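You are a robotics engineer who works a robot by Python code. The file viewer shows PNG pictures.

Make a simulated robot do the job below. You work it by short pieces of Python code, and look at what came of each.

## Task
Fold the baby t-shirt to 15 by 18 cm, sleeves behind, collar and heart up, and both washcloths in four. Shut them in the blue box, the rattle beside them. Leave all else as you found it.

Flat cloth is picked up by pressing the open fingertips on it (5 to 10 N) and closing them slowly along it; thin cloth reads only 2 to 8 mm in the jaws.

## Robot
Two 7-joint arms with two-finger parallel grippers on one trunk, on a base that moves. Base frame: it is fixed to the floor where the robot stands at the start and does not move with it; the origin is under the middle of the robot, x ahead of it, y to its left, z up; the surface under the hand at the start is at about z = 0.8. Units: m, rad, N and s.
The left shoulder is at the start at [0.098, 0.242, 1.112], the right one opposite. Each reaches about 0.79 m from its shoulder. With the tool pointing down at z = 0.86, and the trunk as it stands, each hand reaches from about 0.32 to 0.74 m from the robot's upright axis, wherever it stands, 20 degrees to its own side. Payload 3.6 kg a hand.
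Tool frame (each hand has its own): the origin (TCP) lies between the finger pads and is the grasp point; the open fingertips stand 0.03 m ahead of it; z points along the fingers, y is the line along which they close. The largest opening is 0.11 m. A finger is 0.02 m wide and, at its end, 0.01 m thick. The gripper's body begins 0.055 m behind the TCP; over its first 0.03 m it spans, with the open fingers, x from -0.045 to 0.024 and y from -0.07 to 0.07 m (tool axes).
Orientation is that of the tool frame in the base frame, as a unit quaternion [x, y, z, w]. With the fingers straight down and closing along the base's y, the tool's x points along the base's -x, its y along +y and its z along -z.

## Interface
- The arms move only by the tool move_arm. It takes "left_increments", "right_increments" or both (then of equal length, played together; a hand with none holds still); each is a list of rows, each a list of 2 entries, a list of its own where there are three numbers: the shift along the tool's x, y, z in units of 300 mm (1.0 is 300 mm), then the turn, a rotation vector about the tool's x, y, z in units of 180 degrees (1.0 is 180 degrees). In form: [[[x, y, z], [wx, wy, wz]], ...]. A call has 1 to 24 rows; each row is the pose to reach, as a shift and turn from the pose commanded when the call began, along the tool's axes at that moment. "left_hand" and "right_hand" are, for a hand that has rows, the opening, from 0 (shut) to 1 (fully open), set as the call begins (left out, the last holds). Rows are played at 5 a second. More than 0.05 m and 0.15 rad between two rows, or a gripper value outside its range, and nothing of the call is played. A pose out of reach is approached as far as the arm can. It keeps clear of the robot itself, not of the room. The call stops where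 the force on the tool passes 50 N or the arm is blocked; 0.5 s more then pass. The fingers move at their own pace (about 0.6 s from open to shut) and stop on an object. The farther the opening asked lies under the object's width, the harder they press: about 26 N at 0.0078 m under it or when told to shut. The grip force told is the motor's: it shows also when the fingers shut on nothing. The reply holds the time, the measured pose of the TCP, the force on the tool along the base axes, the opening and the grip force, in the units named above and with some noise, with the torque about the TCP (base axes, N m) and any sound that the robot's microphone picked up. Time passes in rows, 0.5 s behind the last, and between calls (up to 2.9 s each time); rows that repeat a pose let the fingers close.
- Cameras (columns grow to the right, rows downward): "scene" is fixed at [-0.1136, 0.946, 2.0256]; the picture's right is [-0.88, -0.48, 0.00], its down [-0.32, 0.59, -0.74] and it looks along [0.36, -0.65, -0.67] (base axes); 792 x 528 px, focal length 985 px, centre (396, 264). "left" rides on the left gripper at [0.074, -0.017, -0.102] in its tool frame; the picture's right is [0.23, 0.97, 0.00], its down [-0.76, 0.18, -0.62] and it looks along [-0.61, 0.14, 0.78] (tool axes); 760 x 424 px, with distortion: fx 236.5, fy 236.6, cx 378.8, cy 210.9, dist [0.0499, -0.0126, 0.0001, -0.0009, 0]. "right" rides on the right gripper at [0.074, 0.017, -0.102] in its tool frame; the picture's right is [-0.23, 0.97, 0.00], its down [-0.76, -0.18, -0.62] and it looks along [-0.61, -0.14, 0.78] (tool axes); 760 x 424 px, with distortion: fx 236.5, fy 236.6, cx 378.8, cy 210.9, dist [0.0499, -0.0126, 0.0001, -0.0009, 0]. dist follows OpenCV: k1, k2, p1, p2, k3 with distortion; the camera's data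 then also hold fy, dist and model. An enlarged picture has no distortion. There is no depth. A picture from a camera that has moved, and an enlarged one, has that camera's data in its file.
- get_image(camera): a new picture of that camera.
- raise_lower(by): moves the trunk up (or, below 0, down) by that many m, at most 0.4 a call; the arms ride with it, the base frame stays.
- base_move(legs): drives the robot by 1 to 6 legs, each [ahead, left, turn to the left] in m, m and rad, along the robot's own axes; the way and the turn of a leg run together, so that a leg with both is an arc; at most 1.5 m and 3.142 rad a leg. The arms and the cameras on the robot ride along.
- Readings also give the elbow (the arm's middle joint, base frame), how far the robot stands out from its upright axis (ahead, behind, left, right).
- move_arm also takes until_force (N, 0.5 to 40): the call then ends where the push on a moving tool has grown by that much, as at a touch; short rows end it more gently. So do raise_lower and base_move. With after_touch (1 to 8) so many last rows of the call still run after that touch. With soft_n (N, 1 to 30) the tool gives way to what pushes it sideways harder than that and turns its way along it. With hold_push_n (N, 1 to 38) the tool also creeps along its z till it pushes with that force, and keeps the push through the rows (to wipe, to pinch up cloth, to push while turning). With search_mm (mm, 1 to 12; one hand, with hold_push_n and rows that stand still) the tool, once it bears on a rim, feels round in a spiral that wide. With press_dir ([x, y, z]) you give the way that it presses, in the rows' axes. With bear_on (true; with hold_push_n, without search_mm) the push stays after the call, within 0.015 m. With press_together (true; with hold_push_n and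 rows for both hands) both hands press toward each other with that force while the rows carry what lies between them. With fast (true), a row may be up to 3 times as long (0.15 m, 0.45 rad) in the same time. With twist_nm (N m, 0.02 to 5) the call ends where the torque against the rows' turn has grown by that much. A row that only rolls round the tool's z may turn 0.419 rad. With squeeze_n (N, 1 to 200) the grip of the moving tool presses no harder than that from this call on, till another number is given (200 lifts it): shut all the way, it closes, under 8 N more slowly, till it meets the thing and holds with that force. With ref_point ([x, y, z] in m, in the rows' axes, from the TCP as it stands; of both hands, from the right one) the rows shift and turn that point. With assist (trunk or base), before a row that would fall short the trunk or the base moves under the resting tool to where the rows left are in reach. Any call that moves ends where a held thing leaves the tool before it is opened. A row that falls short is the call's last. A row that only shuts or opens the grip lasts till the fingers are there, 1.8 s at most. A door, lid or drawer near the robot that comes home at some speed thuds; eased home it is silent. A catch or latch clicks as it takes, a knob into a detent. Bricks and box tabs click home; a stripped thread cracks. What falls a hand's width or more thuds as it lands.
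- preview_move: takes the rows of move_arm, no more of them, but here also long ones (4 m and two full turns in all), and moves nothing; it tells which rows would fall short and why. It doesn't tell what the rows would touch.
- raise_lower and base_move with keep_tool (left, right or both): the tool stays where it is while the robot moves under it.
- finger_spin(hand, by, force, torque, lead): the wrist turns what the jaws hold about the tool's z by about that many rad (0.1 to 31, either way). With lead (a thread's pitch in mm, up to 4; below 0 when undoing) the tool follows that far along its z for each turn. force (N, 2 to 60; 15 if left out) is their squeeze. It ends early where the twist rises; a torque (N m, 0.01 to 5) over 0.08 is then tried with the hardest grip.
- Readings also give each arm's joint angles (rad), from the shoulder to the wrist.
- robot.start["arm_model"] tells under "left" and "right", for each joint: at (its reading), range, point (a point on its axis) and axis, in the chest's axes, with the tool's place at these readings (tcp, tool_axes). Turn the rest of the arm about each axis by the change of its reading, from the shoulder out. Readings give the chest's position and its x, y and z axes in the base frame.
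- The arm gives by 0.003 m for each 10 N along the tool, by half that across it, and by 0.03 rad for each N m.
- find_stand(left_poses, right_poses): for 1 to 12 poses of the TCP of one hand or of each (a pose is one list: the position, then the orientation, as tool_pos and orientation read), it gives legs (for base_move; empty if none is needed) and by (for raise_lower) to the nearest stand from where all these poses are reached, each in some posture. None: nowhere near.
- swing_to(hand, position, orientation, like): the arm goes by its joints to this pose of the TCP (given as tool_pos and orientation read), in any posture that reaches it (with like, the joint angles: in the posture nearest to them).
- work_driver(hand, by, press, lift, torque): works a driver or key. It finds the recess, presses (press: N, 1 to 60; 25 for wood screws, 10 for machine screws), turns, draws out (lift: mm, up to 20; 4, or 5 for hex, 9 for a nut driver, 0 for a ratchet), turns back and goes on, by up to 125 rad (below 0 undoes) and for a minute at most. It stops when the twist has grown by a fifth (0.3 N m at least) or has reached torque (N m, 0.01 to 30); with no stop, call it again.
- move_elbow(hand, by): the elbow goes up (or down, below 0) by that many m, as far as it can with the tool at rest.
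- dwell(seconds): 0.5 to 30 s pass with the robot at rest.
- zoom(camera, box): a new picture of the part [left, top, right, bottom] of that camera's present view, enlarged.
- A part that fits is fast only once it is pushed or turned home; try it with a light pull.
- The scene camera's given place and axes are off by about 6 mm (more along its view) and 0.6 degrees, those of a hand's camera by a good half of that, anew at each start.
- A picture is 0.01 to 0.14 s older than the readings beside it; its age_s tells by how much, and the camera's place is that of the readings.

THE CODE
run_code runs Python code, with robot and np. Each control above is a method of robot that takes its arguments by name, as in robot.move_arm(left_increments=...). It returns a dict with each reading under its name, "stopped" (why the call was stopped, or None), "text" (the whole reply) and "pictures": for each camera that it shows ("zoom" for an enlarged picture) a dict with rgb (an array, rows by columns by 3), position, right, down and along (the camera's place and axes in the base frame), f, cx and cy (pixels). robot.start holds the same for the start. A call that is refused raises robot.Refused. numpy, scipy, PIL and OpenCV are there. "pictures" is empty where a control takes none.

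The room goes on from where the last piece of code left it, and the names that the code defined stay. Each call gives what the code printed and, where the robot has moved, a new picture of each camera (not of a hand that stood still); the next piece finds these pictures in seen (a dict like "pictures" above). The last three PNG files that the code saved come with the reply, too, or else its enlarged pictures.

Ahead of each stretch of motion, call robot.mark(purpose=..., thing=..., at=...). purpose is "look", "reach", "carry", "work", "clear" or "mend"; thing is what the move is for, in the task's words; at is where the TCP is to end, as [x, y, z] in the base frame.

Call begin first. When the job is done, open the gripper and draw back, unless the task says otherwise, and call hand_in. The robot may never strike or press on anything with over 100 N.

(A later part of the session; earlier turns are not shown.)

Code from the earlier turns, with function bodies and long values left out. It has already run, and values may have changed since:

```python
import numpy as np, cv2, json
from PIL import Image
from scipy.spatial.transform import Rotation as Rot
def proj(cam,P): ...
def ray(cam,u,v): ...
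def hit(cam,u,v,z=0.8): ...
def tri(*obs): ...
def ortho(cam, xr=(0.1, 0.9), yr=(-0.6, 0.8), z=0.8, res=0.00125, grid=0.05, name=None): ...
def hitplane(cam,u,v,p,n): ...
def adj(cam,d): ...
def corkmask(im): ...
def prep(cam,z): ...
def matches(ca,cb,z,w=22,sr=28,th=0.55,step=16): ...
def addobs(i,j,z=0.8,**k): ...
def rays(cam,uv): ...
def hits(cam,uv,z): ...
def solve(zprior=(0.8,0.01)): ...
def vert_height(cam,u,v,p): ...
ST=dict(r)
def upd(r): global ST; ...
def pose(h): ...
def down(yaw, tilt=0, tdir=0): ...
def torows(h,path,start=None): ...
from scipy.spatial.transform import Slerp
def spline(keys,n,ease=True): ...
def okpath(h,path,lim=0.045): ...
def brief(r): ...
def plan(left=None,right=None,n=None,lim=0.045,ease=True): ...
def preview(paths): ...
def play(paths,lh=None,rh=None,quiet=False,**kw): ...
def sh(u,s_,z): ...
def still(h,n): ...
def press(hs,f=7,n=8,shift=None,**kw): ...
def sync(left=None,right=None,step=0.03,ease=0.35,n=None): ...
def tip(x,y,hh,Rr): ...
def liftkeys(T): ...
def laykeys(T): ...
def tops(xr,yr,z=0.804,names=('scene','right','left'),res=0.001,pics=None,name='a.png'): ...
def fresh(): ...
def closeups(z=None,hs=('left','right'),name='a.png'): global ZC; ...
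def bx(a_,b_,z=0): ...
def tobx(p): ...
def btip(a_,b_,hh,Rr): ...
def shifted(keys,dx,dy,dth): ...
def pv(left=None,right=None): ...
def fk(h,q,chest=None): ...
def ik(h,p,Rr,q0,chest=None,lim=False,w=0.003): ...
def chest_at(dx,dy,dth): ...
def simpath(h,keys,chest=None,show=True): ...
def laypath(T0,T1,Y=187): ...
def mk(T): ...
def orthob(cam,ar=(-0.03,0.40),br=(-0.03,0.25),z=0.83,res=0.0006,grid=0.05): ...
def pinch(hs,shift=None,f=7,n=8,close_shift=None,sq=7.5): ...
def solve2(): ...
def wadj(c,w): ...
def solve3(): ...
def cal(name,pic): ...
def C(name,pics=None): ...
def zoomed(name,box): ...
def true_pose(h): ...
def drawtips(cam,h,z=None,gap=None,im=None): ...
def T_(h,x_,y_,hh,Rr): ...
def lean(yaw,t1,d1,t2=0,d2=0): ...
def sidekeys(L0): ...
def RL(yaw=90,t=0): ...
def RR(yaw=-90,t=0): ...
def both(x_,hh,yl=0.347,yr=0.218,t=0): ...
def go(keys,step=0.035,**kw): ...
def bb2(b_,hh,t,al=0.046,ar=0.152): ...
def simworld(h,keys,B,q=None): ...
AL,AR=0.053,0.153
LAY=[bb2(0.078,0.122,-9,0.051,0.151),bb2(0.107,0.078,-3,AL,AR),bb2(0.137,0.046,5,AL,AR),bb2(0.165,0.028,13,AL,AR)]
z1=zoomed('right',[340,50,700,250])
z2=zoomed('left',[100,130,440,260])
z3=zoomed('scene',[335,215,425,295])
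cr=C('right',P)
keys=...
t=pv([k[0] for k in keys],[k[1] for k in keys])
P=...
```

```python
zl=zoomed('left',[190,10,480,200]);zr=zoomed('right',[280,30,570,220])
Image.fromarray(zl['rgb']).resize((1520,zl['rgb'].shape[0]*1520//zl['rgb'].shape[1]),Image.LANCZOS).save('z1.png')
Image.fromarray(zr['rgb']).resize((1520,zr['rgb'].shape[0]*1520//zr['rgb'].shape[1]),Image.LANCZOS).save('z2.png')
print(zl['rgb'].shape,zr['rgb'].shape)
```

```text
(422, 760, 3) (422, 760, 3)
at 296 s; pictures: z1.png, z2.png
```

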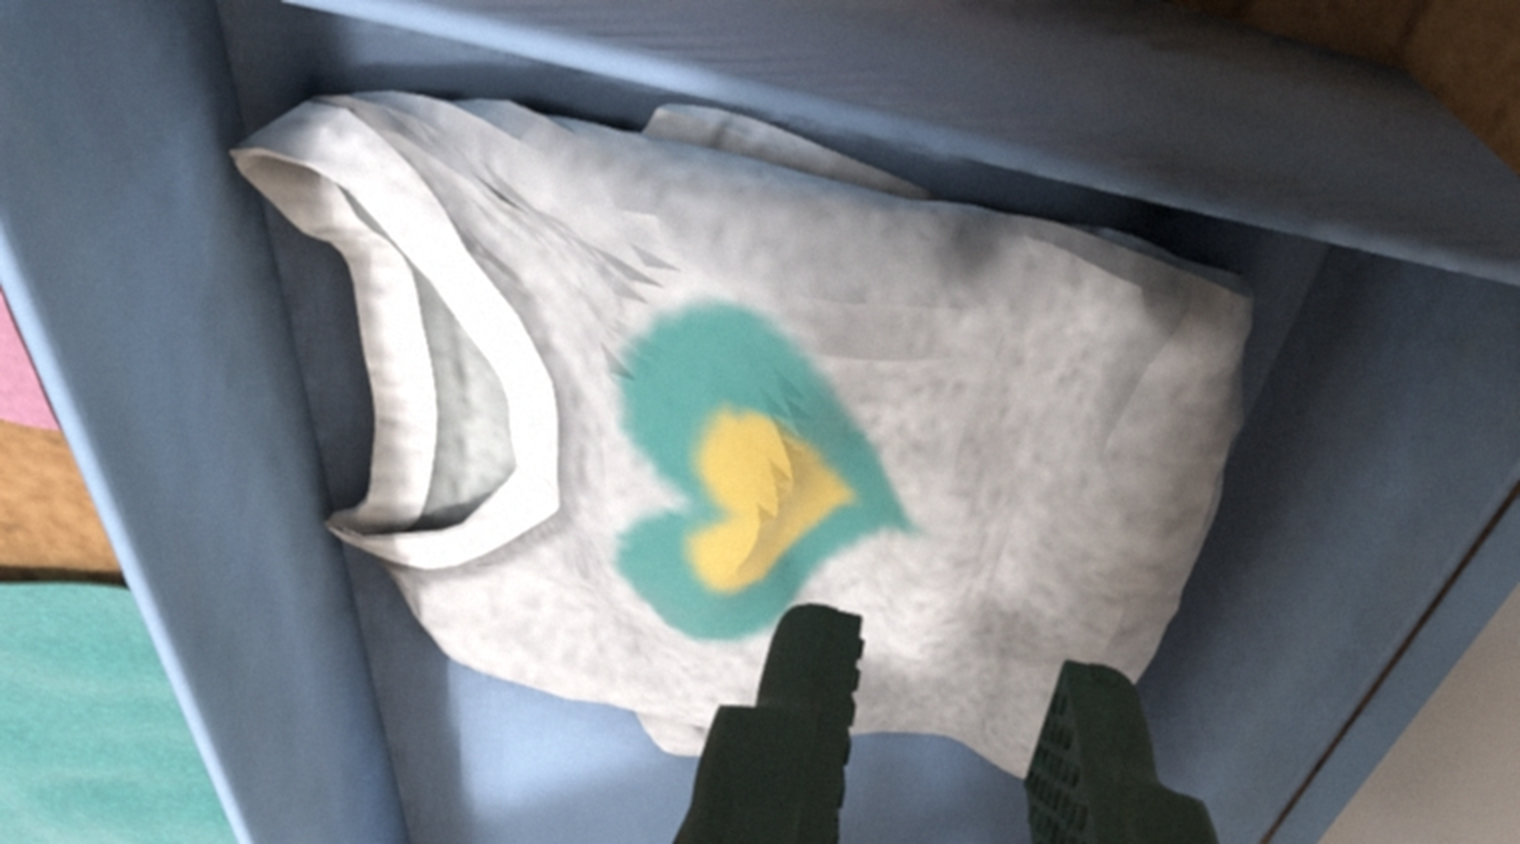

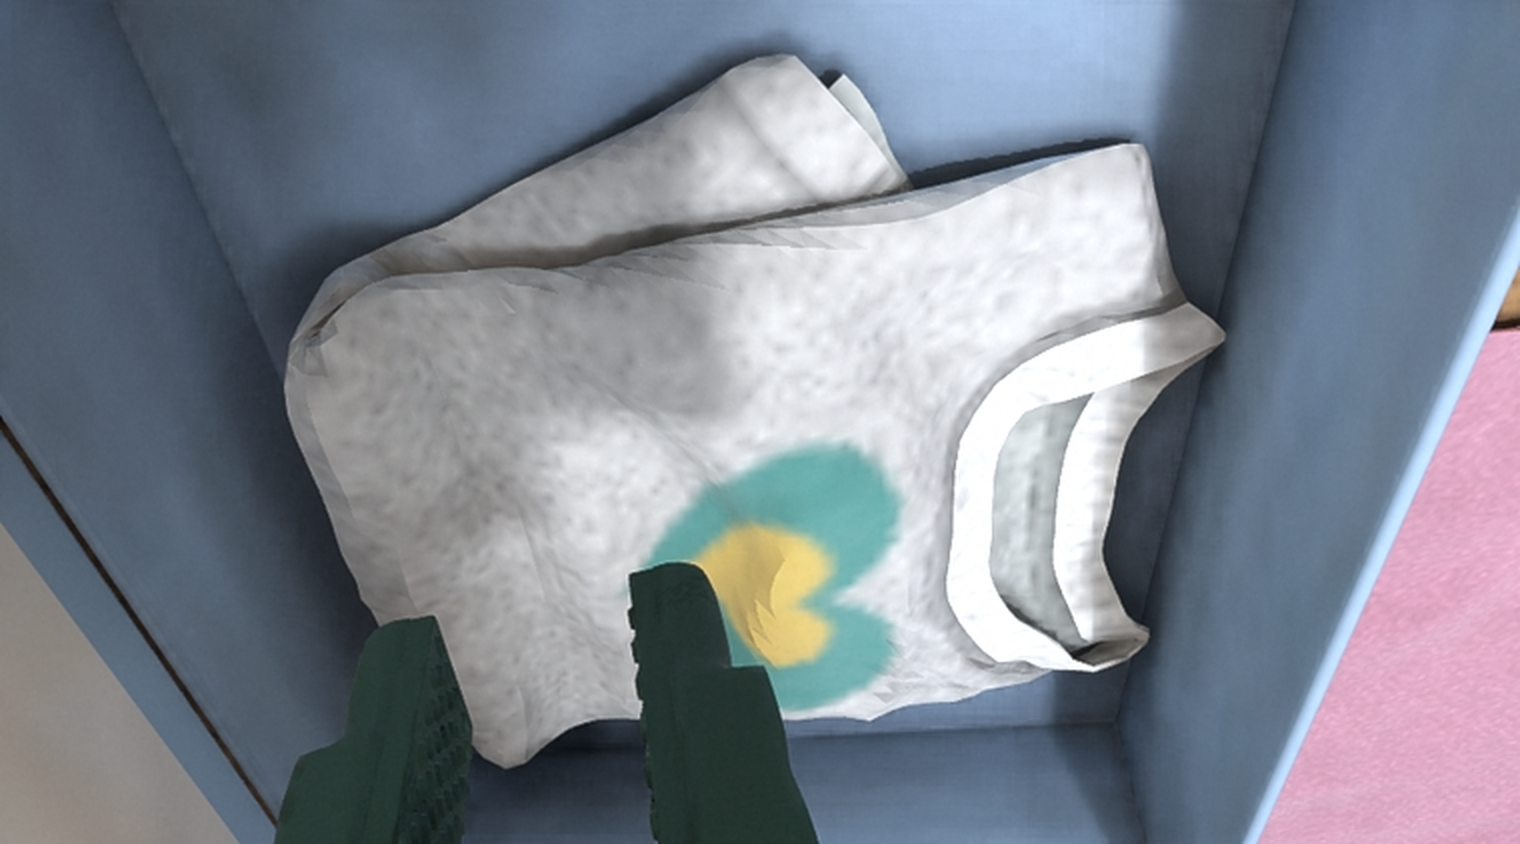

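```python
pts={'collar tip L':((232,153),(1149,632)),'collar tip R':((328,523),(1225,338)),'shoulder R':((445,655),(1143,145)),'fold L':((1250,297),(505,768)),'hem R':((668,754),(795,56)),'heart notch':((692,508),(826,600)),'yellow notch':((728,515),(800,607)),'hem L':((662,105),(868,719))}
for n,(l,r_) in pts.items():
    p,res=tri((zl,l[0]/2,l[1]/2),(zr,r_[0]/2,r_[1]/2));print(n,np.round(tobx(p),4),res)
for n,c,(u,v),zz in [('fold edge R',zr,(287,385),0.835),('fold edge mid (left cam)',zl,(1222,490),0.835),('fold edge R2',zr,(330,275),0.825),('left edge',zl,(900,198),0.815),('left edge2',zl,(500,100),0.812),('back wall floor',zr,(200,205),0.802),('front wall floor',zr,(1260,150),0.802),('FL corner floor',zr,(1116,722),0.802),('back wall floor L',zl,(1325,245),0.802)]:
    print(n,np.round(tobx(hit(c,u/2,v/2,zz)),4))
```

```text
collar tip L [0.046  0.0069 0.8148] [0.0029 0.0029]
collar tip R [0.1253 0.0057 0.8097] [0.0033 0.0033]
shoulder R [0.1656 0.0267 0.8065] [0.0024 0.0024]
fold L [0.0266 0.1886 0.8381] [0.0046 0.0046]
hem R [0.1933 0.088  0.8104] [0.0003 0.0003]
heart notch [0.0879 0.0885 0.8404] [0.0023 0.0023]
yellow notch [0.0875 0.0953 0.8418] [0.003 0.003]
hem L [0.0226 0.0792 0.8199] [0.0033 0.0033]
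fold edge R [0.1583 0.1995 0.835 ]
fold edge mid (left cam) [0.0695 0.2086 0.835 ]
fold edge R2 [0.1756 0.1847 0.825 ]
left edge [0.0309 0.1272 0.815 ]
left edge2 [0.0296 0.0548 0.812 ]
back wall floor [0.1858 0.219  0.802 ]
front wall floor [0.1587 0.0019 0.802 ]
FL corner floor [-0.0045  0.002   0.802 ]
back wall floor L [0.0273 0.2245 0.802 ]
at 296 s; pictures: none, as the robot has not moved
```

```python
def RB(a_,b_,hh,ln=5,t=0):
    p=bx(a_,b_);return T_('right',p[0],p[1],hh,lean(-83,ln,97,t,7))
keys=[RB(0.205,0.115,0.07,8,3),RB(0.214,0.112,0.02),RB(0.211,0.112,0.0062),RB(0.192,0.112,0.0062),RB(0.172,0.112,0.011)]
t=pv(None,keys);print(t)
if t.startswith('every'):
    robot.mark(purpose='work',thing='t-shirt, square the lower half',at=list(map(float,keys[-1][0])))
    r=play(sync(None,keys[:3],step=0.025),rh=0.028,quiet=True)
    print(ST['right_wrist_force'])
    if not r['stopped']: r=play(sync(None,keys[3:],step=0.007))
    P=fresh()
    zl=zoomed('left',[190,10,480,200]);zr=zoomed('right',[260,70,560,240])
    Image.fromarray(np.vstack([zl['rgb'],zr['rgb']])).save('z1.png')
```

```text
every row is in reach
[0.1, -0.1, 0.1]
t 299.8 stopped None
  left [ 0.5784 -0.1324  0.9635] [ 0.661  0.738 -0.002  0.137] F [0.1, 0.6, 0.6] gap 0.0255 grip 0.1 elb [0.4151, 0.1638, 1.133] q [1.855, 0.079, -1.552, 1.225, 1.986, -1.642, 0.269]
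  right [ 0.5889 -0.2727  0.8414] [ 0.748 -0.662 -0.032 -0.03 ] F [0.1, -0.5, 0.2] gap 0.0286 grip 0.0 elb [0.339, -0.4309, 1.0532] q [1.576, 0.483, -1.456, 1.183, -2.225, 1.772, 1.506]
  > right joints allow a turn about the tool's z of: [1.745, -4.538]
at 302 s; pictures: scene, right, z1.png
```

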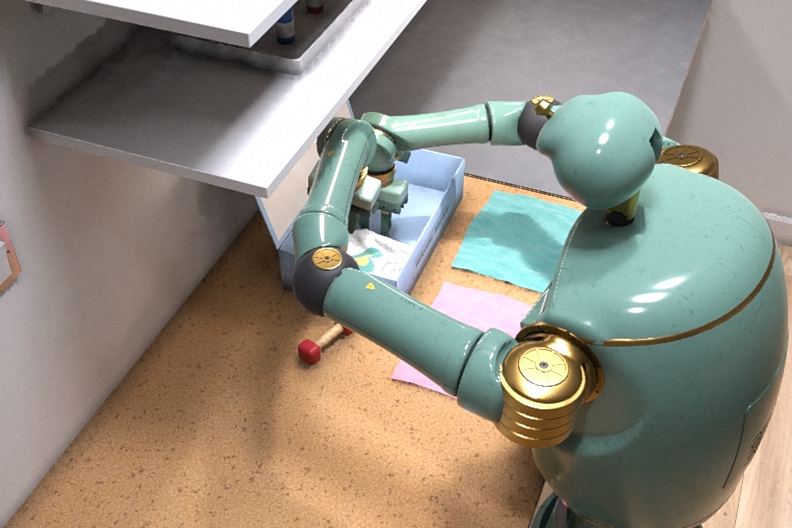

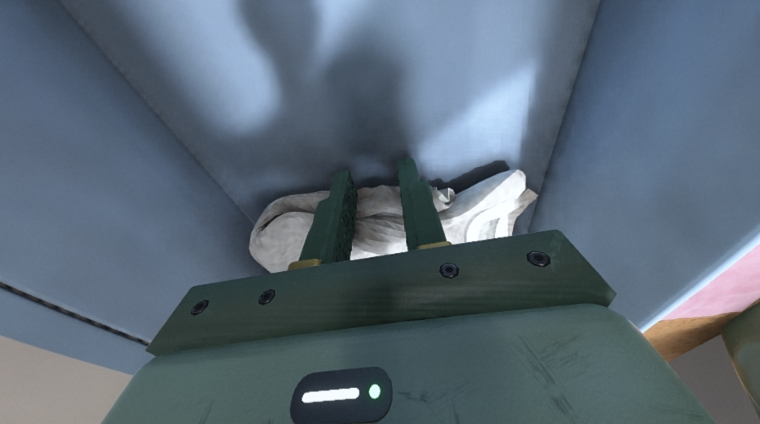

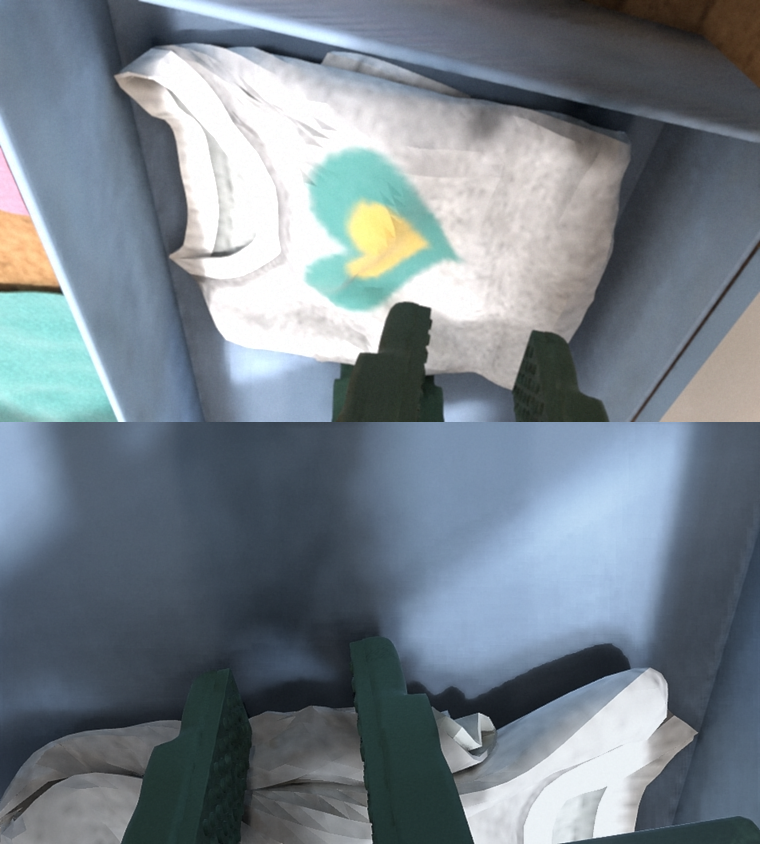

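```python
keys=[RB(0.190,0.112,0.018),RB(0.20,0.105,0.07),RB(0.195,0.07,0.14,8,3)]
robot.mark(purpose='clear',thing='folded t-shirt',at=list(map(float,keys[-1][0])))
r=play(sync(None,keys,step=0.025))
P=fresh()
zl=zoomed('left',[190,10,480,200]);zr=zoomed('right',[230,50,520,240])
Image.fromarray(np.vstack([zl['rgb'],zr['rgb']])).resize((1140,1266),Image.LANCZOS).save('z1.png')
Image.fromarray(np.hstack([orthob(C(n,P),ar=(-0.03,0.26),z=0.815) for n in('left','right')])).save('a.png')
```

```text
t 304.5 stopped None
  left [ 0.5782 -0.1324  0.9635] [ 0.661  0.738 -0.002  0.137] F [0.1, 0.5, 0.8] gap 0.0255 grip 0.1 elb [0.4151, 0.1638, 1.133] q [1.855, 0.08, -1.552, 1.225, 1.986, -1.642, 0.269]
  right [ 0.5491 -0.3018  0.97  ] [ 0.748 -0.66  -0.034 -0.063] F [0.0, 0.0, 0.1] gap 0.0286 grip 0.2 elb [0.306, -0.489, 1.114] q [1.782, 0.707, -1.407, 1.489, -2.15, 1.97, 1.508]
  > right joints allow a turn about the tool's z of: [1.745, -4.538]
at 305 s; pictures: scene, right, z1.png, a.png
```

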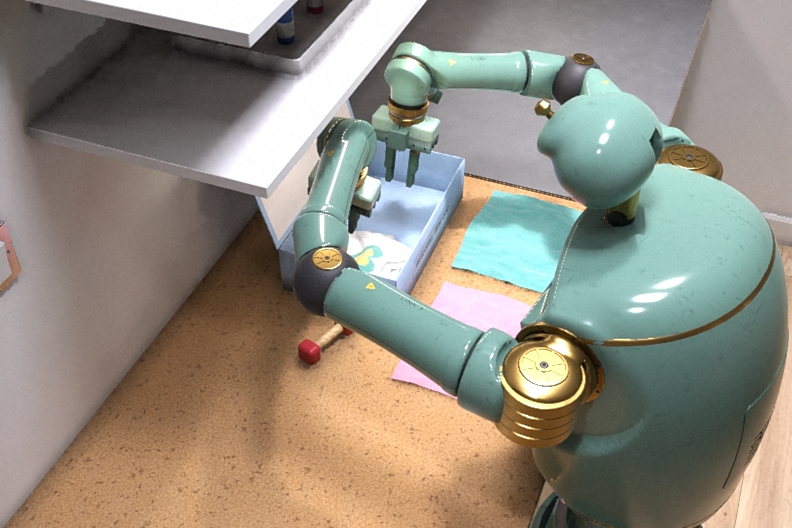

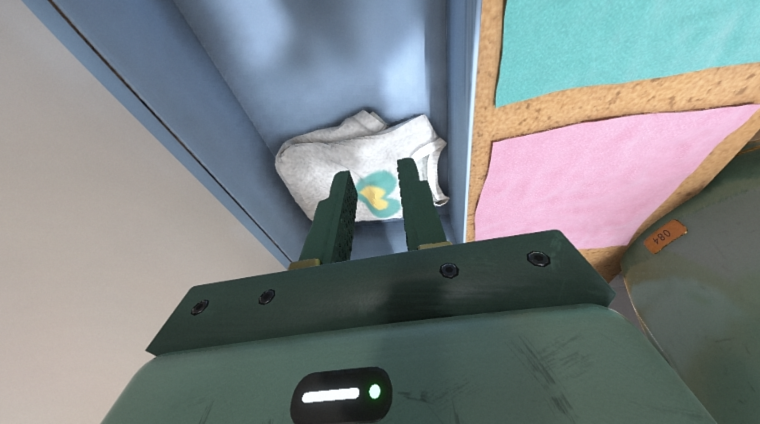

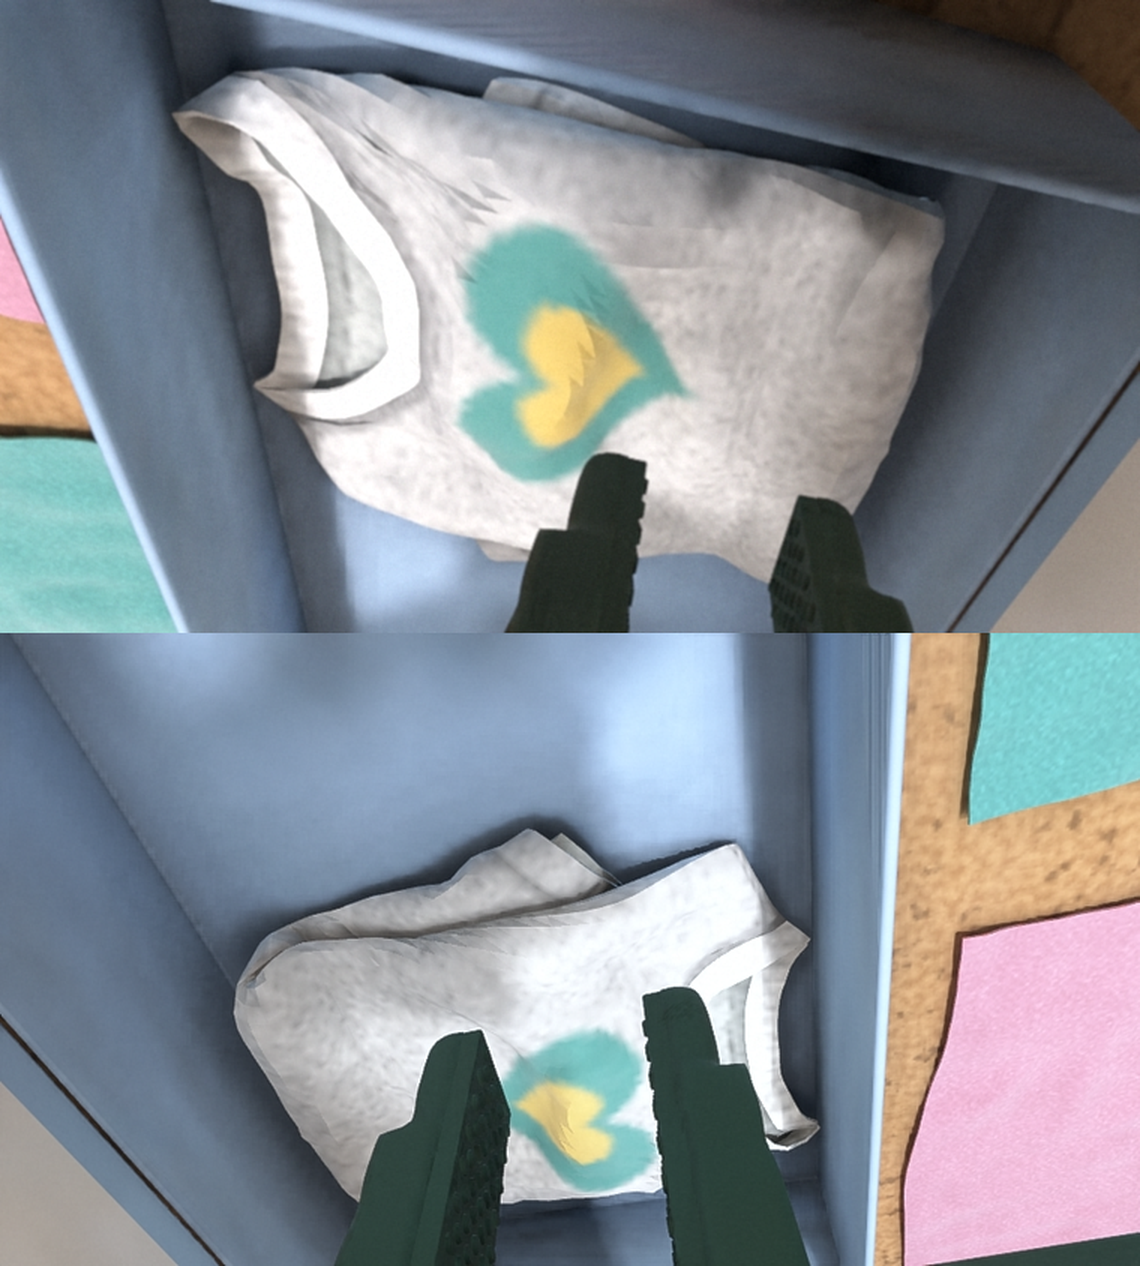

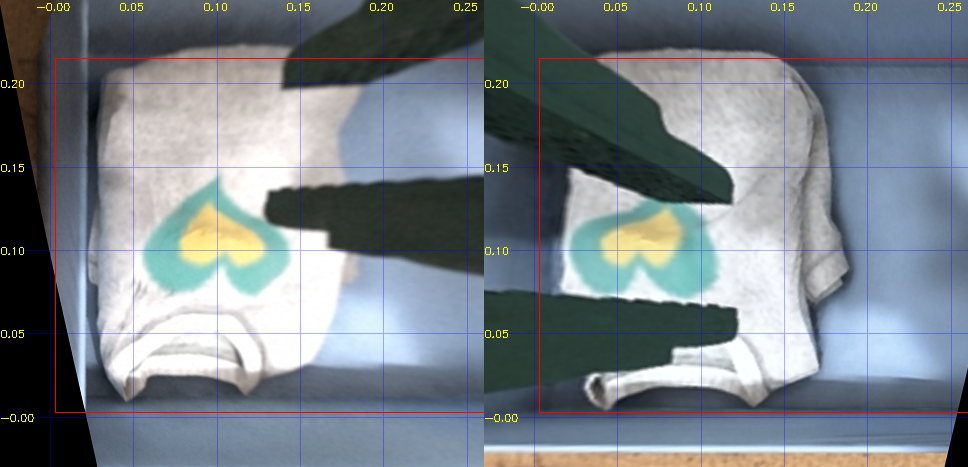

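```python
s=760/1140
for n,(l,r_) in {'hem R':((495,560),(528,829-633)),'collar R':((255,385),(809,938-633)),'collar L':((174,116),(819,1127-633))}.items():
    p,res=tri((zl,l[0]*s,l[1]*s),(zr,r_[0]*s,r_[1]*s));print(n,np.round(tobx(p),4),res)
print('hem R on plane',np.round(tobx(hit(zr,528*s,196*s,0.81)),4),'hem L',np.round(tobx(hit(zl,497*s,78*s,0.815)),4))
tops((0.10,0.52),(-0.60,0.06),z=0.802,names=('scene','right'),pics=P,res=0.0009,name='a.png')
tops((0.10,0.52),(-0.60,0.06),z=0.802,names=('left',),pics=P,res=0.0009,name='b.png')
for h in('left','right'):
    print([j['range'] for j in robot.start['arm_model'][h]['joints']] if 'joints' in robot.start['arm_model'][h] else robot.start['arm_model'][h])
```

```text
hem R [0.1873 0.0877 0.8137] [0.0019 0.0019]
collar R [0.1255 0.0073 0.8041] [0.003 0.003]
collar L [0.0446 0.0075 0.8176] [0.0032 0.0032]
hem R on plane [0.186  0.0903 0.81  ] hem L [0.0238 0.0825 0.815 ]
{'at': [2.01044, 0.83671, -1.51477, 1.90677, 2.53527, -2.15443, 1.83801], 'range': [[-1.15192, 2.96706], [-0.40143, 2.56563], [-2.56563, 2.56563], [0.03491, 2.51327], [-2.86234, 2.86234], [-2.86234, 2.86234], [-3.00197, 3.00197]], 'point': [[0.0193, 0.1737, 0.0002], [0.0193, 0.2417, 0.0002], [0.076, 0.3112, 0.0269], [0.2273, 0.4538, 0.0999], [0.288, 0.3871, 0.1345], [0.3685, 0.2155, 0.1838], [0.3802, 0.2158, 0.1301]], 'axis': [[0.0, -1.0, 0.0], [-0.4261, 0.0, 0.9047], [-0.6061, -0.7424, -0.2855], [0.463, -0.0375, -0.8856], [-0.4108, 0.8763, -0.2518], [-0.9225, 0.2279, 0.3116], [-0.2136, -0.0054, 0.9769]], 'slides': [False, False, False, False, False, False, False], 'tcp': [0.409, 0.2165, -0.0018], 'tool_axes': [[-0.9769, 0.0024, -0.2135], [0.0012, 1.0, 0.0058], [0.2136, 0.0054, -0.9769]]}
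{'at': [1.88565, 0.89588, -1.29556, 2.33839, -2.0649, 2.2232, -2.44556], 'range': [[-1.15192, 2.96706], [-0.40143, 2.56563], [-2.56563, 2.56563], [0.03491, 2.51327], [-2.86234, 2.86234], [-2.86234, 2.86234], [-3.00197, 3.00197]], 'point': [[0.0193, -0.1737, 0.0002], [0.0193, -0.2417, 0.0002], [0.0749, -0.3148, 0.0183], [0.223, -0.4678, 0.0749], [0.252, -0.3822, 0.1092], [0.26, -0.1912, 0.1521], [0.2717, -0.1912, 0.0983]], 'axis': [[0.0, -1.0, 0.0], [0.3102, 0.0, -0.9507], [0.594, -0.7808, 0.1938], [-0.5002, -0.1698, 0.8491], [0.041, 0.9749, 0.2191], [-0.4334, 0.6674, -0.6056], [0.212, 0.0003, -0.9773]], 'slides': [False, False, False, False, False, False, False], 'tcp': [0.3003, -0.1912, -0.0336], 'tool_axes': [[-0.9773, 0.0049, -0.212], [0.0047, 1.0, 0.0013], [0.212, 0.0003, -0.9773]]}
at 305 s; pictures: a.png, b.png
```

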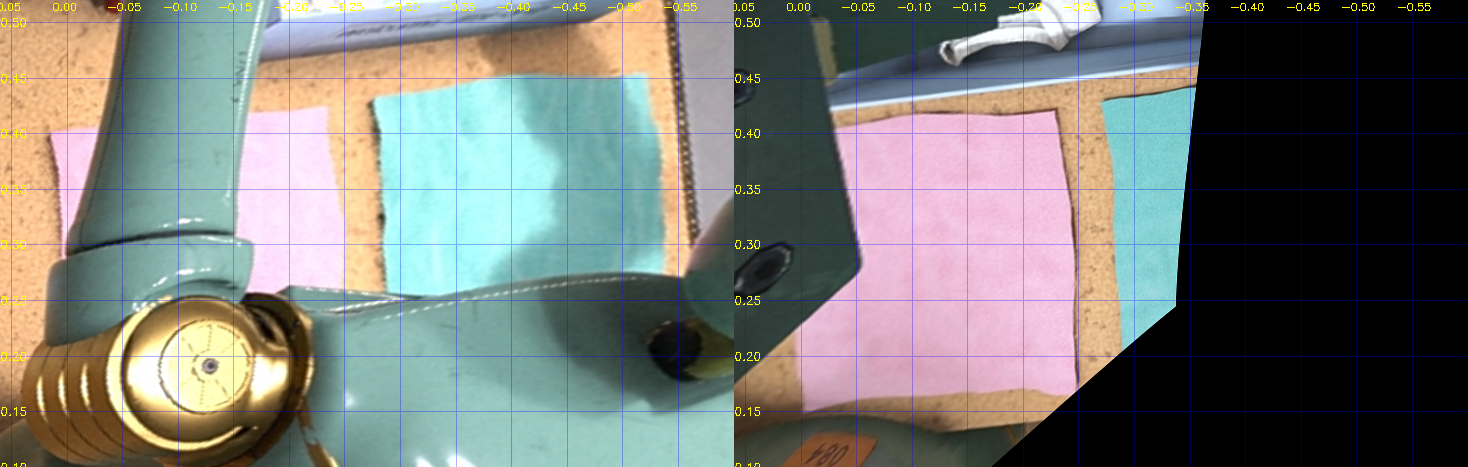

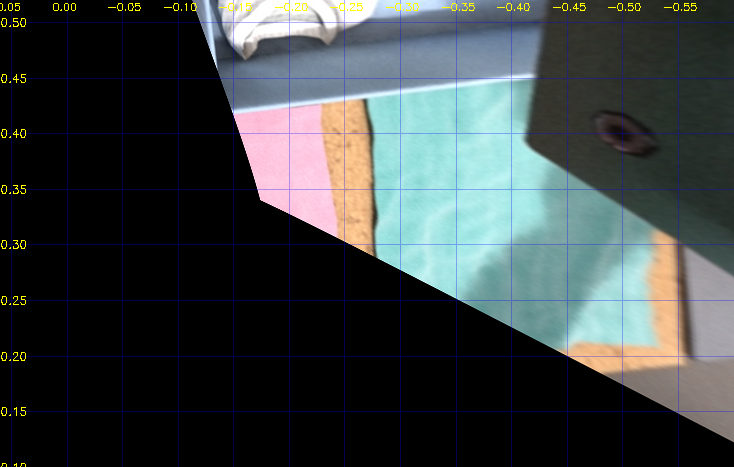

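```python
def side(far,near,hh,t=0,yaw=4,lf=10,ln=0):
    # right hand far (camera forward), left hand near (camera to the robot); t>0: fingers point to the left
    return T_('left',near[0],near[1],hh,lean(yaw+180,ln,yaw,t,yaw+90)),T_('right',far[0],far[1],hh,lean(yaw,lf,yaw,t,yaw+90))
def foldkeys(f0,n0,f1,n1,yaw=4,apex=0.085,tend=25):
    f0,n0,f1,n1=map(np.array,(f0,n0,f1,n1));ks=[]
    for u,hh,t in[(0.04,0.025,-2),(0.22,0.066,-2),(0.5,apex,4),(0.78,0.058,15),(1.0,0.016,tend)]:
        ks.append(side(f0+(f1-f0)*u,n0+(n1-n0)*u,hh,t,yaw))
    return ks
f0,n0=(0.379,-0.007),(0.175,-0.021);f1,n1=(0.396,-0.198),(0.189,-0.213)
x0,y0,th=ST['robot x, y, heading']
for B in [(-0.22,-0.08,-0.08),(-0.22,-0.08,0.05),(-0.19,-0.08,0.0),(-0.24,-0.08,0.05)]:
    d=(B[0]-x0,B[1]-y0,B[2]-th)
    keys=[side((0.38,-0.12),(0.22,-0.04),0.12,0,-30),side(f0,n0,0.02),side(f0,n0,0.002)]+foldkeys(f0,n0,f1,n1)
    print(B,pv(shifted([k[0] for k in keys],*d),shifted([k[1] for k in keys],*d)))
    if B==(-0.22,-0.08,0.05):
        simworld('right',[k[1] for k in keys],B);simworld('left',[k[0] for k in keys],B)
```

```text
(-0.22, -0.08, -0.08) every row is in reach
(-0.22, -0.08, 0.05) left hand would fall short: row 18 (row 18: joint 2 at its end (1 is at the shoulder); short by 0.037 m and 0.105 rad; no clear posture reaches the last pose from here; it does with the base 0.0 m ahead and -0.1 to the left; it do
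right [ 1.88  0.25 -1.63  1.35 -2.26  1.91  1.05] err 0.000 elbow [ 0.21  -0.282  1.139] wrist [-0.02  -0.106  1.137]
right [ 1.69 -0.05 -1.67  1.03 -2.25  1.62  0.62] err 0.000 elbow [ 0.116 -0.275  1.077] wrist [-0.111 -0.101  1.037]
right [ 1.65 -0.06 -1.68  1.01 -2.26  1.59  0.63] err 0.000 elbow [ 0.114 -0.277  1.066] wrist [-0.111 -0.101  1.019]
right [ 1.71 -0.05 -1.69  1.04 -2.25  1.65  0.61] err 0.000 elbow [ 0.117 -0.274  1.083] wrist [-0.111 -0.101  1.042]
right [ 1.79  0.07 -1.68  1.19 -2.22  1.71  0.59] err 0.000 elbow [ 0.155 -0.273  1.109] wrist [-0.077 -0.102  1.083]
right [ 1.79  0.3  -1.61  1.38 -2.18  1.66  0.57] err 0.000 elbow [ 0.226 -0.285  1.111] wrist [-0.    -0.105  1.101]
right [ 1.65  0.54 -1.5   1.49 -2.11  1.48  0.51] err 0.000 elbow [ 0.295 -0.317  1.074] wrist [ 0.094 -0.109  1.067]
right [ 1.47  0.69 -1.39  1.47 -1.96  1.29  0.37] err 0.000 elbow [ 0.333 -0.352  1.035] wrist [ 0.172 -0.112  1.012]
left [ 2.1   0.3  -1.82  1.86  2.29 -1.6   1.4 ] err 0.000 elbow [-0.385 -0.252  1.199] wrist [-0.103 -0.225  1.14 ]
left [ 2.01  0.3  -2.04  2.05  1.95 -1.32  2.09] err 0.000 elbow [-0.388 -0.244  1.165] wrist [-0.128 -0.267  1.04 ]
left [ 1.97  0.29 -2.06  2.03  1.9  -1.3   2.09] err 0.000 elbow [-0.385 -0.242  1.152] wrist [-0.128 -0.267  1.022]
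left [ 2.01  0.31 -2.02  2.05  1.94 -1.3   2.08] err 0.000 elbow [-0.39  -0.244  1.165] wrist [-0.128 -0.267  1.045]
left [ 2.08  0.22 -1.94  1.99  2.1  -1.35  2.09] err 0.000 elbow [-0.362 -0.247  1.191] wrist [-0.093 -0.269  1.086]
left [ 2.13 -0.02 -1.92  1.76  2.3  -1.48  2.1 ] err 0.000 elbow [-0.286 -0.257  1.207] wrist [-0.016 -0.273  1.104]
left [ 2.08 -0.36 -1.99  1.36  2.49 -1.68  2.1 ] err 0.000 elbow [-0.189 -0.286  1.18 ] wrist [ 0.079 -0.278  1.07 ]
left [ 1.86 -0.69 -2.15  0.8   2.65 -1.97  2.05] err 0.000 elbow [-0.109 -0.342  1.112] wrist [ 0.157 -0.282  1.015]
(-0.19, -0.08, 0.0) left hand would fall short: row 19 (row 19: joint 2 at its end (1 is at the shoulder); short by 0.017 m and 0.052 rad; no clear posture reaches the last pose from here; it does with the base -0.071 m ahead and -0.071 to the left; 
(-0.24, -0.08, 0.05) left hand would fall short: row 18 (row 18: joint 2 at its end (1 is at the shoulder); short by 0.038 m and 0.105 rad; no clear posture reaches the last pose from here; it does with the base 0.0 m ahead and -0.1 to the left; it do
at 305 s; pictures: scene
```

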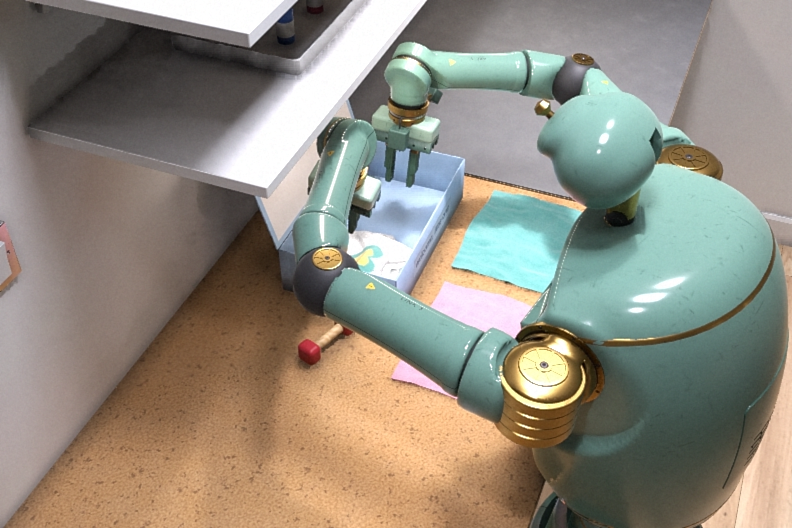

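```python
def mid(pl,pr,hh,t=0,yaw=94,ll=16,lr=10):
    return T_('left',pl[0],pl[1],hh,lean(yaw,ll,yaw+180,t,yaw-90)),T_('right',pr[0],pr[1],hh,lean(yaw+180,lr,yaw,t,yaw-90))
def mb(b_,hh,t,al=0.21,ar=0.295,ll=20,lr=5): return mid(bx(al,b_),bx(ar,b_),hh,t,97,ll,lr)
for B in [(-0.22,-0.08,-0.10),(-0.20,-0.08,-0.14)]:
    d=(B[0]-x0,B[1]-y0,B[2]-th)
    keys=[side((0.38,-0.12),(0.22,-0.04),0.12,0,-30),side(f0,n0,0.02),side(f0,n0,0.002)]+foldkeys(f0,n0,f1,n1)
    print(B,pv(shifted([k[0] for k in keys],*d),shifted([k[1] for k in keys],*d)))
    simworld('right',[k[1] for k in keys[-3:]],B);simworld('left',[k[0] for k in keys[-3:]],B)
print()
for B in [(-0.02,-0.10,-0.15),(-0.02,-0.08,-0.25),(-0.02,-0.05,-0.3),(-0.03,-0.13,-0.1)]:
    d=(B[0]-x0,B[1]-y0,B[2]-th)
    keys=[mb(0.03,0.135,-8),mb(0.07,0.07,-8),mb(0.125,0.015,-5)]
    print(B,pv(shifted([k[0] for k in keys],*d),shifted([k[1] for k in keys],*d)))
    simworld('right',[k[1] for k in keys],B);simworld('left',[k[0] for k in keys],B)
```

```text
(-0.22, -0.08, -0.1) every row is in reach
right [ 1.79  0.03 -1.6   1.11 -2.16  1.65  0.43] err 0.000 elbow [ 0.199 -0.315  1.109] wrist [-0.    -0.105  1.101]
right [ 1.65  0.27 -1.49  1.26 -2.09  1.5   0.39] err 0.000 elbow [ 0.27  -0.339  1.072] wrist [ 0.094 -0.109  1.067]
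right [ 1.49  0.41 -1.39  1.24 -1.97  1.35  0.24] err 0.000 elbow [ 0.308 -0.368  1.029] wrist [ 0.172 -0.112  1.012]
left [ 2.19  0.15 -1.99  1.92  2.27 -1.41  2.19] err 0.000 elbow [-0.277 -0.227  1.222] wrist [-0.016 -0.273  1.104]
left [ 2.12 -0.18 -2.04  1.55  2.47 -1.59  2.18] err 0.000 elbow [-0.18  -0.252  1.197] wrist [ 0.079 -0.278  1.07 ]
left [ 1.96 -0.48 -2.16  1.09  2.63 -1.83  2.14] err 0.000 elbow [-0.104 -0.295  1.14 ] wrist [ 0.157 -0.282  1.015]
(-0.2, -0.08, -0.14) every row is in reach
right [ 1.79  0.01 -1.6   1.17 -2.16  1.65  0.47] err 0.000 elbow [ 0.207 -0.307  1.11 ] wrist [-0.    -0.105  1.101]
right [ 1.65  0.25 -1.5   1.31 -2.1   1.5   0.43] err 0.000 elbow [ 0.279 -0.332  1.071] wrist [ 0.094 -0.109  1.067]
right [ 1.49  0.39 -1.4   1.3  -1.99  1.34  0.28] err 0.000 elbow [ 0.317 -0.362  1.028] wrist [ 0.172 -0.112  1.012]
left [ 2.21  0.18 -2.    2.02  2.24 -1.38  2.28] err 0.000 elbow [-0.268 -0.202  1.229] wrist [-0.016 -0.273  1.104]
left [ 2.15 -0.14 -2.04  1.66  2.45 -1.55  2.26] err 0.000 elbow [-0.172 -0.226  1.205] wrist [ 0.079 -0.278  1.07 ]
left [ 1.99 -0.43 -2.15  1.23  2.62 -1.77  2.22] err 0.000 elbow [-0.098 -0.266  1.151] wrist [ 0.157 -0.282  1.015]

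(-0.02, -0.1, -0.15) left hand would fall short: row 8 (row 8: the arm is stretched; short by 0.016 m and 0.017 rad; the last pose is in reach with the trunk moved by -0.15 m; with assist the robot looks for a place from which the rows are in reach)
right [ 1.86  0.57 -1.56  1.26 -2.13  2.14  1.27] err 0.000 elbow [ 0.408 -0.213  1.132] wrist [0.317 0.061 1.152]
right [ 1.75  0.42 -1.57  0.98 -2.14  2.01  1.2 ] err 0.000 elbow [ 0.371 -0.183  1.098] wrist [0.317 0.101 1.087]
right [ 1.66  0.04 -1.56  0.23 -2.12  1.86  0.89] err 0.001 elbow [ 0.263 -0.139  1.071] wrist [0.317 0.143 1.033]
left [ 1.79 -0.04 -1.46  1.07  2.19 -1.61  0.3 ] err 0.000 elbow [-0.146 -0.023  1.114] wrist [0.131 0.059 1.14 ]
left [ 1.67 -0.11 -1.46  0.81  2.11 -1.55  0.07] err 0.000 elbow [-0.126 -0.035  1.078] wrist [0.131 0.099 1.075]
left [ 1.61 -0.35 -1.43  0.19  2.07 -1.46 -0.38] err 0.007 elbow [-0.065 -0.079  1.065] wrist [0.124 0.135 1.021]
(-0.02, -0.08, -0.25) right hand would fall short: row 7, 8 (row 7: the arm is stretched; short by 0.006 m and 0.0 rad; the last pose is in reach with the trunk moved by -0.2 m; with assist the robot looks for a place from which the rows are in reach)
right [ 1.88  0.4  -1.59  1.07 -2.12  2.14  1.15] err 0.000 elbow [ 0.373 -0.223  1.137] wrist [0.317 0.061 1.152]
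right [ 1.76  0.2  -1.61  0.69 -2.13  2.02  1.02] err 0.000 elbow [ 0.322 -0.188  1.101] wrist [0.317 0.101 1.087]
right [ 1.66 -0.05 -1.58  0.19 -2.08  1.78  0.89] err 0.020 elbow [ 0.246 -0.163  1.072] wrist [0.311 0.117 1.036]
left [ 1.79  0.07 -1.47  1.16  2.17 -1.58  0.37] err 0.000 elbow [-0.152  0.     1.115] wrist [0.131 0.059 1.14 ]
left [ 1.67  0.02 -1.47  0.94  2.09 -1.52  0.16] err 0.000 elbow [-0.138 -0.008  1.077] wrist [0.131 0.099 1.075]
left [ 1.6  -0.17 -1.44  0.44  2.04 -1.46 -0.22] err 0.000 elbow [-0.09  -0.041  1.057] wrist [0.131 0.143 1.021]
(-0.02, -0.05, -0.3) right hand would fall short: row 7, 8 (row 7: the arm is stretched; short by 0.036 m and 0.017 rad; the last pose is in reach with the trunk moved by -0.1 m; with assist the robot looks for a place from which the rows are in reach
right [ 1.89  0.32 -1.63  0.92 -2.12  2.15  1.01] err 0.000 elbow [ 0.337 -0.228  1.139] wrist [0.317 0.061 1.152]
right [ 1.76  0.03 -1.65  0.35 -2.12  2.05  0.78] err 0.000 elbow [ 0.257 -0.182  1.101] wrist [0.317 0.101 1.087]
right [ 1.67 -0.06 -1.6   0.19 -2.04  1.73  0.88] err 0.032 elbow [ 0.229 -0.175  1.073] wrist [0.305 0.102 1.037]
left [ 1.79  0.05 -1.47  1.1   2.16 -1.58  0.38] err 0.000 elbow [-0.152  0.004  1.115] wrist [0.131 0.059 1.14 ]
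left [ 1.67 -0.   -1.47  0.88  2.09 -1.51  0.16] err 0.000 elbow [-0.139 -0.006  1.078] wrist [0.131 0.099 1.075]
left [ 1.61 -0.26 -1.42  0.22  2.06 -1.46 -0.3 ] err 0.001 elbow [-0.077 -0.055  1.064] wrist [0.13  0.142 1.021]
(-0.03, -0.13, -0.1) left hand would fall short: row 8 (row 8: joint 2 at its end (1 is at the shoulder); short by 0.023 m and 0.017 rad; the last pose is in reach with the trunk moved by -0.15 m; with assist the robot looks for a place from which the
right [ 1.85  0.58 -1.54  1.3  -2.13  2.14  1.35] err 0.000 elbow [ 0.427 -0.206  1.13 ] wrist [0.317 0.061 1.152]
right [ 1.74  0.44 -1.55  1.02 -2.15  2.01  1.27] err 0.000 elbow [ 0.391 -0.179  1.097] wrist [0.317 0.101 1.087]
right [ 1.65  0.14 -1.54  0.41 -2.13  1.86  1.03] err 0.000 elbow [ 0.303 -0.143  1.07 ] wrist [0.317 0.144 1.033]
left [ 1.78 -0.04 -1.45  1.05  2.21 -1.63  0.25] err 0.000 elbow [-0.14  -0.041  1.113] wrist [0.131 0.059 1.14 ]
left [ 1.67 -0.13 -1.45  0.77  2.13 -1.58  0.  ] err 0.000 elbow [-0.116 -0.053  1.078] wrist [0.131 0.099 1.075]
left [ 1.61 -0.35 -1.43  0.19  2.08 -1.46 -0.43] err 0.011 elbow [-0.057 -0.092  1.065] wrist [0.122 0.131 1.021]
at 305 s; pictures: scene
```

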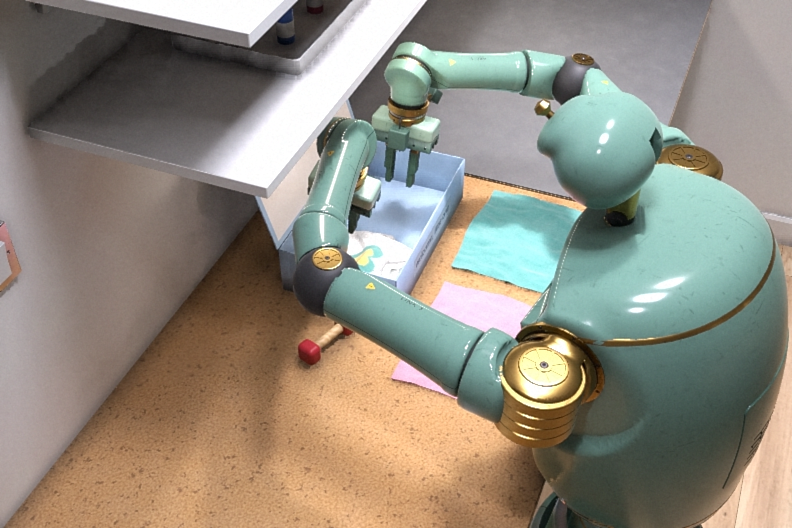

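```python
B=(-0.215,-0.09,-0.11);x0,y0,th=ST['robot x, y, heading'];d=(B[0]-x0,B[1]-y0,B[2]-th)
hov=side(f0,n0,0.125)
L1=shifted([hov[0]],*d)[0];R1=shifted([hov[1]],*d)[0]
print(L1[0],R1[0])
def between(h,k,u,dp=(0,0,0)):
    p,R_=pose(h);return (p*(1-u)+k[0]*u+np.array(dp),Slerp([0,1],Rot.concatenate([R_,k[1]]))(u))
Lk=[between('left',L1,0.5,(0,0.02,0)),L1];Rk=[between('right',R1,0.5,(0.02,-0.02,0)),R1]
t=pv(Lk,Rk);print(t)
def leg_to(B):
    x0,y0,th=ST['robot x, y, heading'];dth=B[2]-th;m=th+dth/2;dx,dy=B[0]-x0,B[1]-y0
    s=1 if abs(dth)<1e-6 else (dth/2)/np.sin(dth/2)
    return [float(s*(dx*np.cos(m)+dy*np.sin(m))),float(s*(-dx*np.sin(m)+dy*np.cos(m))),float(dth)]
if t.startswith('every'):
    robot.mark(purpose='reach',thing='pink washcloth, left corners',at=list(map(float,side(f0,n0,0.002)[1][0])))
    r=play(sync(Lk,Rk,step=0.04),lh=0.028,rh=0.028)
    if not r['stopped']:
        r=upd(robot.base_move(legs=[leg_to(B)]));brief(r);print(ST['robot x, y, heading'])
    P=fresh();tops((0.10,0.48),(-0.32,0.08),z=0.802,pics=P,res=0.0008)
```

```text
[0.3732 0.0491 0.955 ] [0.5732 0.0617 0.9545]
every row is in reach
t 308.0 stopped None
  left [0.3735 0.0497 0.9554] [-0.05   0.999 -0.001  0.002] F [0.2, 0.3, 0.4] gap 0.0286 grip 0.1 elb [0.3601, 0.325, 1.237] q [2.309, 0.59, -1.984, 2.274, 2.253, -1.449, 2.147]
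  right [0.5722 0.062  0.9551] [ 0.995  0.052  0.088 -0.005] F [0.0, -0.1, 0.3] gap 0.0286 grip 0.0 elb [0.3511, -0.163, 1.137] q [1.894, -0.4, -1.648, 0.651, -2.1, 1.758, 0.328]
  > left joints allow a turn about the tool's z of: [6.109, -1.396]
  > right joints allow a turn about the tool's z of: [2.793, -3.316]
t 309.9 stopped None
  left [ 0.1729 -0.0172  0.9558] [-0.032  0.999 -0.001  0.002] F [-0.1, 0.3, 0.3] gap 0.0286 grip 0.0 elb [0.1689, 0.2579, 1.237] q [2.309, 0.59, -1.983, 2.272, 2.255, -1.45, 2.145]
  right [ 0.3719 -0.012   0.9557] [ 0.995  0.033  0.089 -0.005] F [-0.1, -0.3, 0.5] gap 0.0286 grip 0.1 elb [0.1438, -0.2288, 1.1369] q [1.894, -0.398, -1.646, 0.656, -2.1, 1.758, 0.332]
[-0.2127, -0.0898, -0.115]
at 310 s; pictures: scene, right, left, a.png
```

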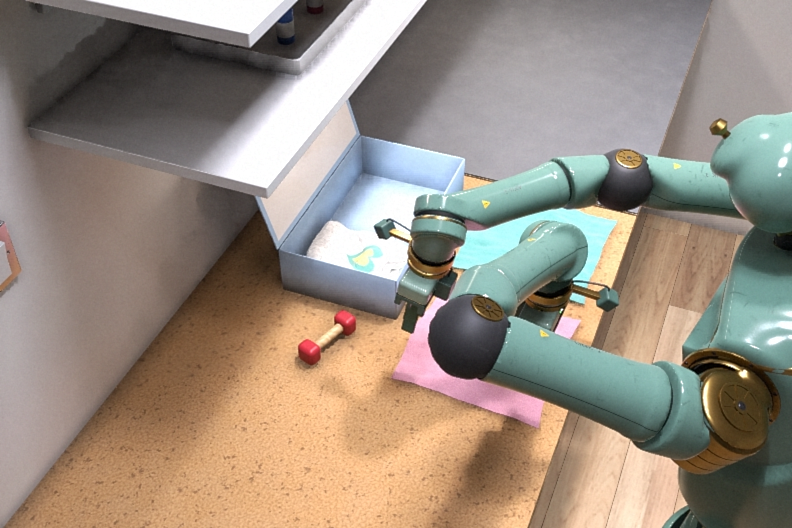

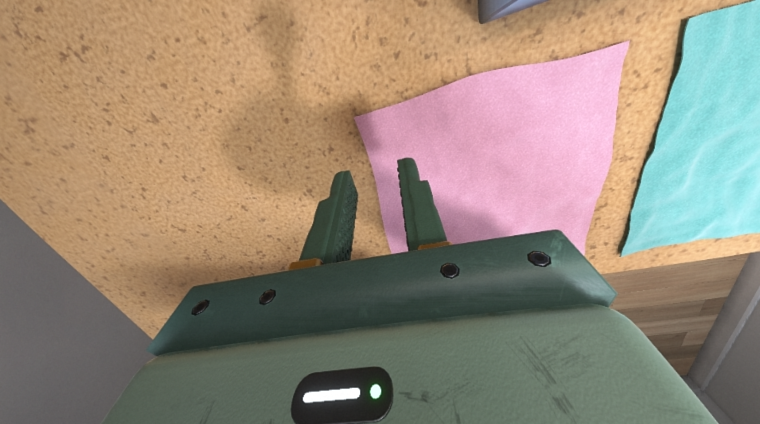

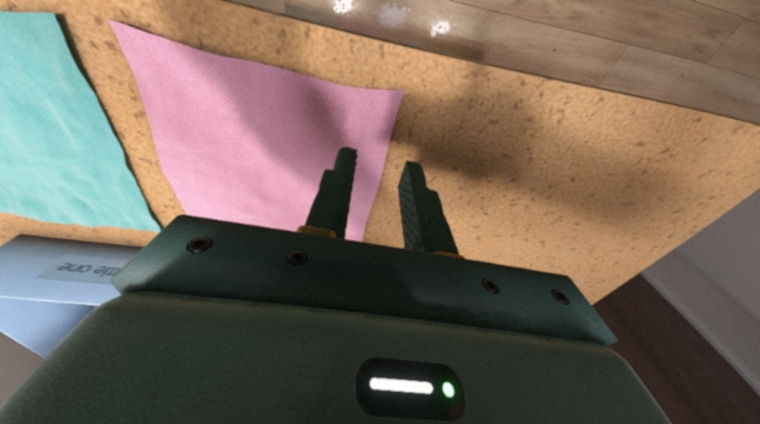

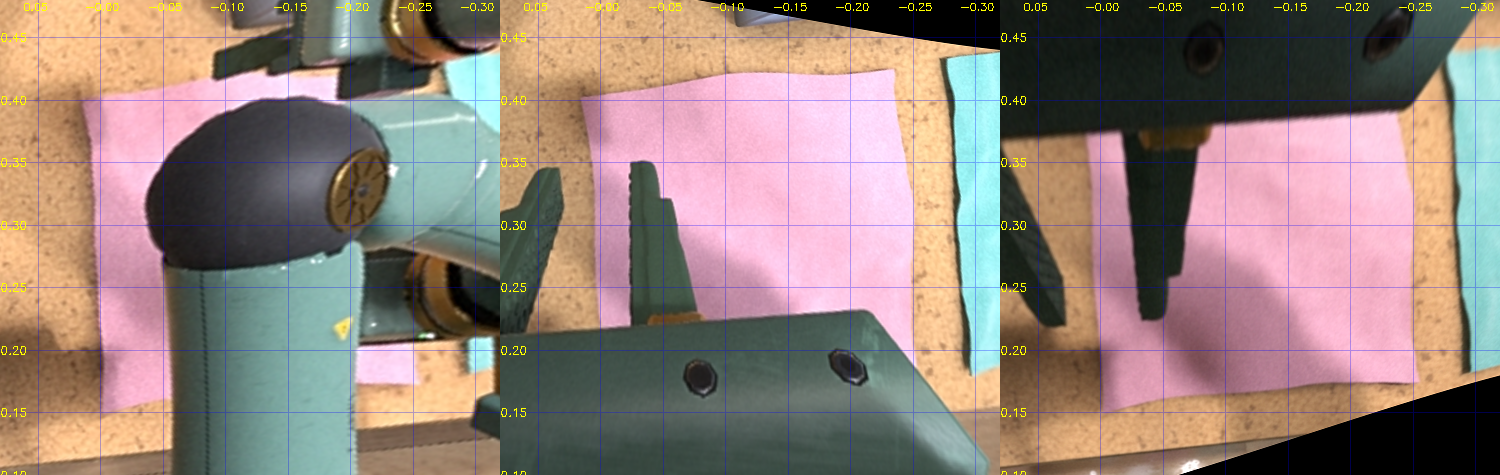

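```python
f0,n0=(0.380,-0.008),(0.176,-0.019)
k=side(f0,n0,0.008)
t=pv([k[0]],[k[1]]);print(t)
if t.startswith('every'):
    r=go([k],step=0.03,quiet=True)
    closeups(0.802,name='b.png')
    r=pinch(['left','right'],f=7,n=7)
    closeups()
```

```text
right hand would fall short: row 3 (row 3: joint 2 at its end (1 is at the shoulder); short by 0.035 m and 0.0 rad; the last pose is in reach with the trunk moved by -0.1 m; with assist the robot looks for a place from which the r
at 310 s; pictures: scene
```

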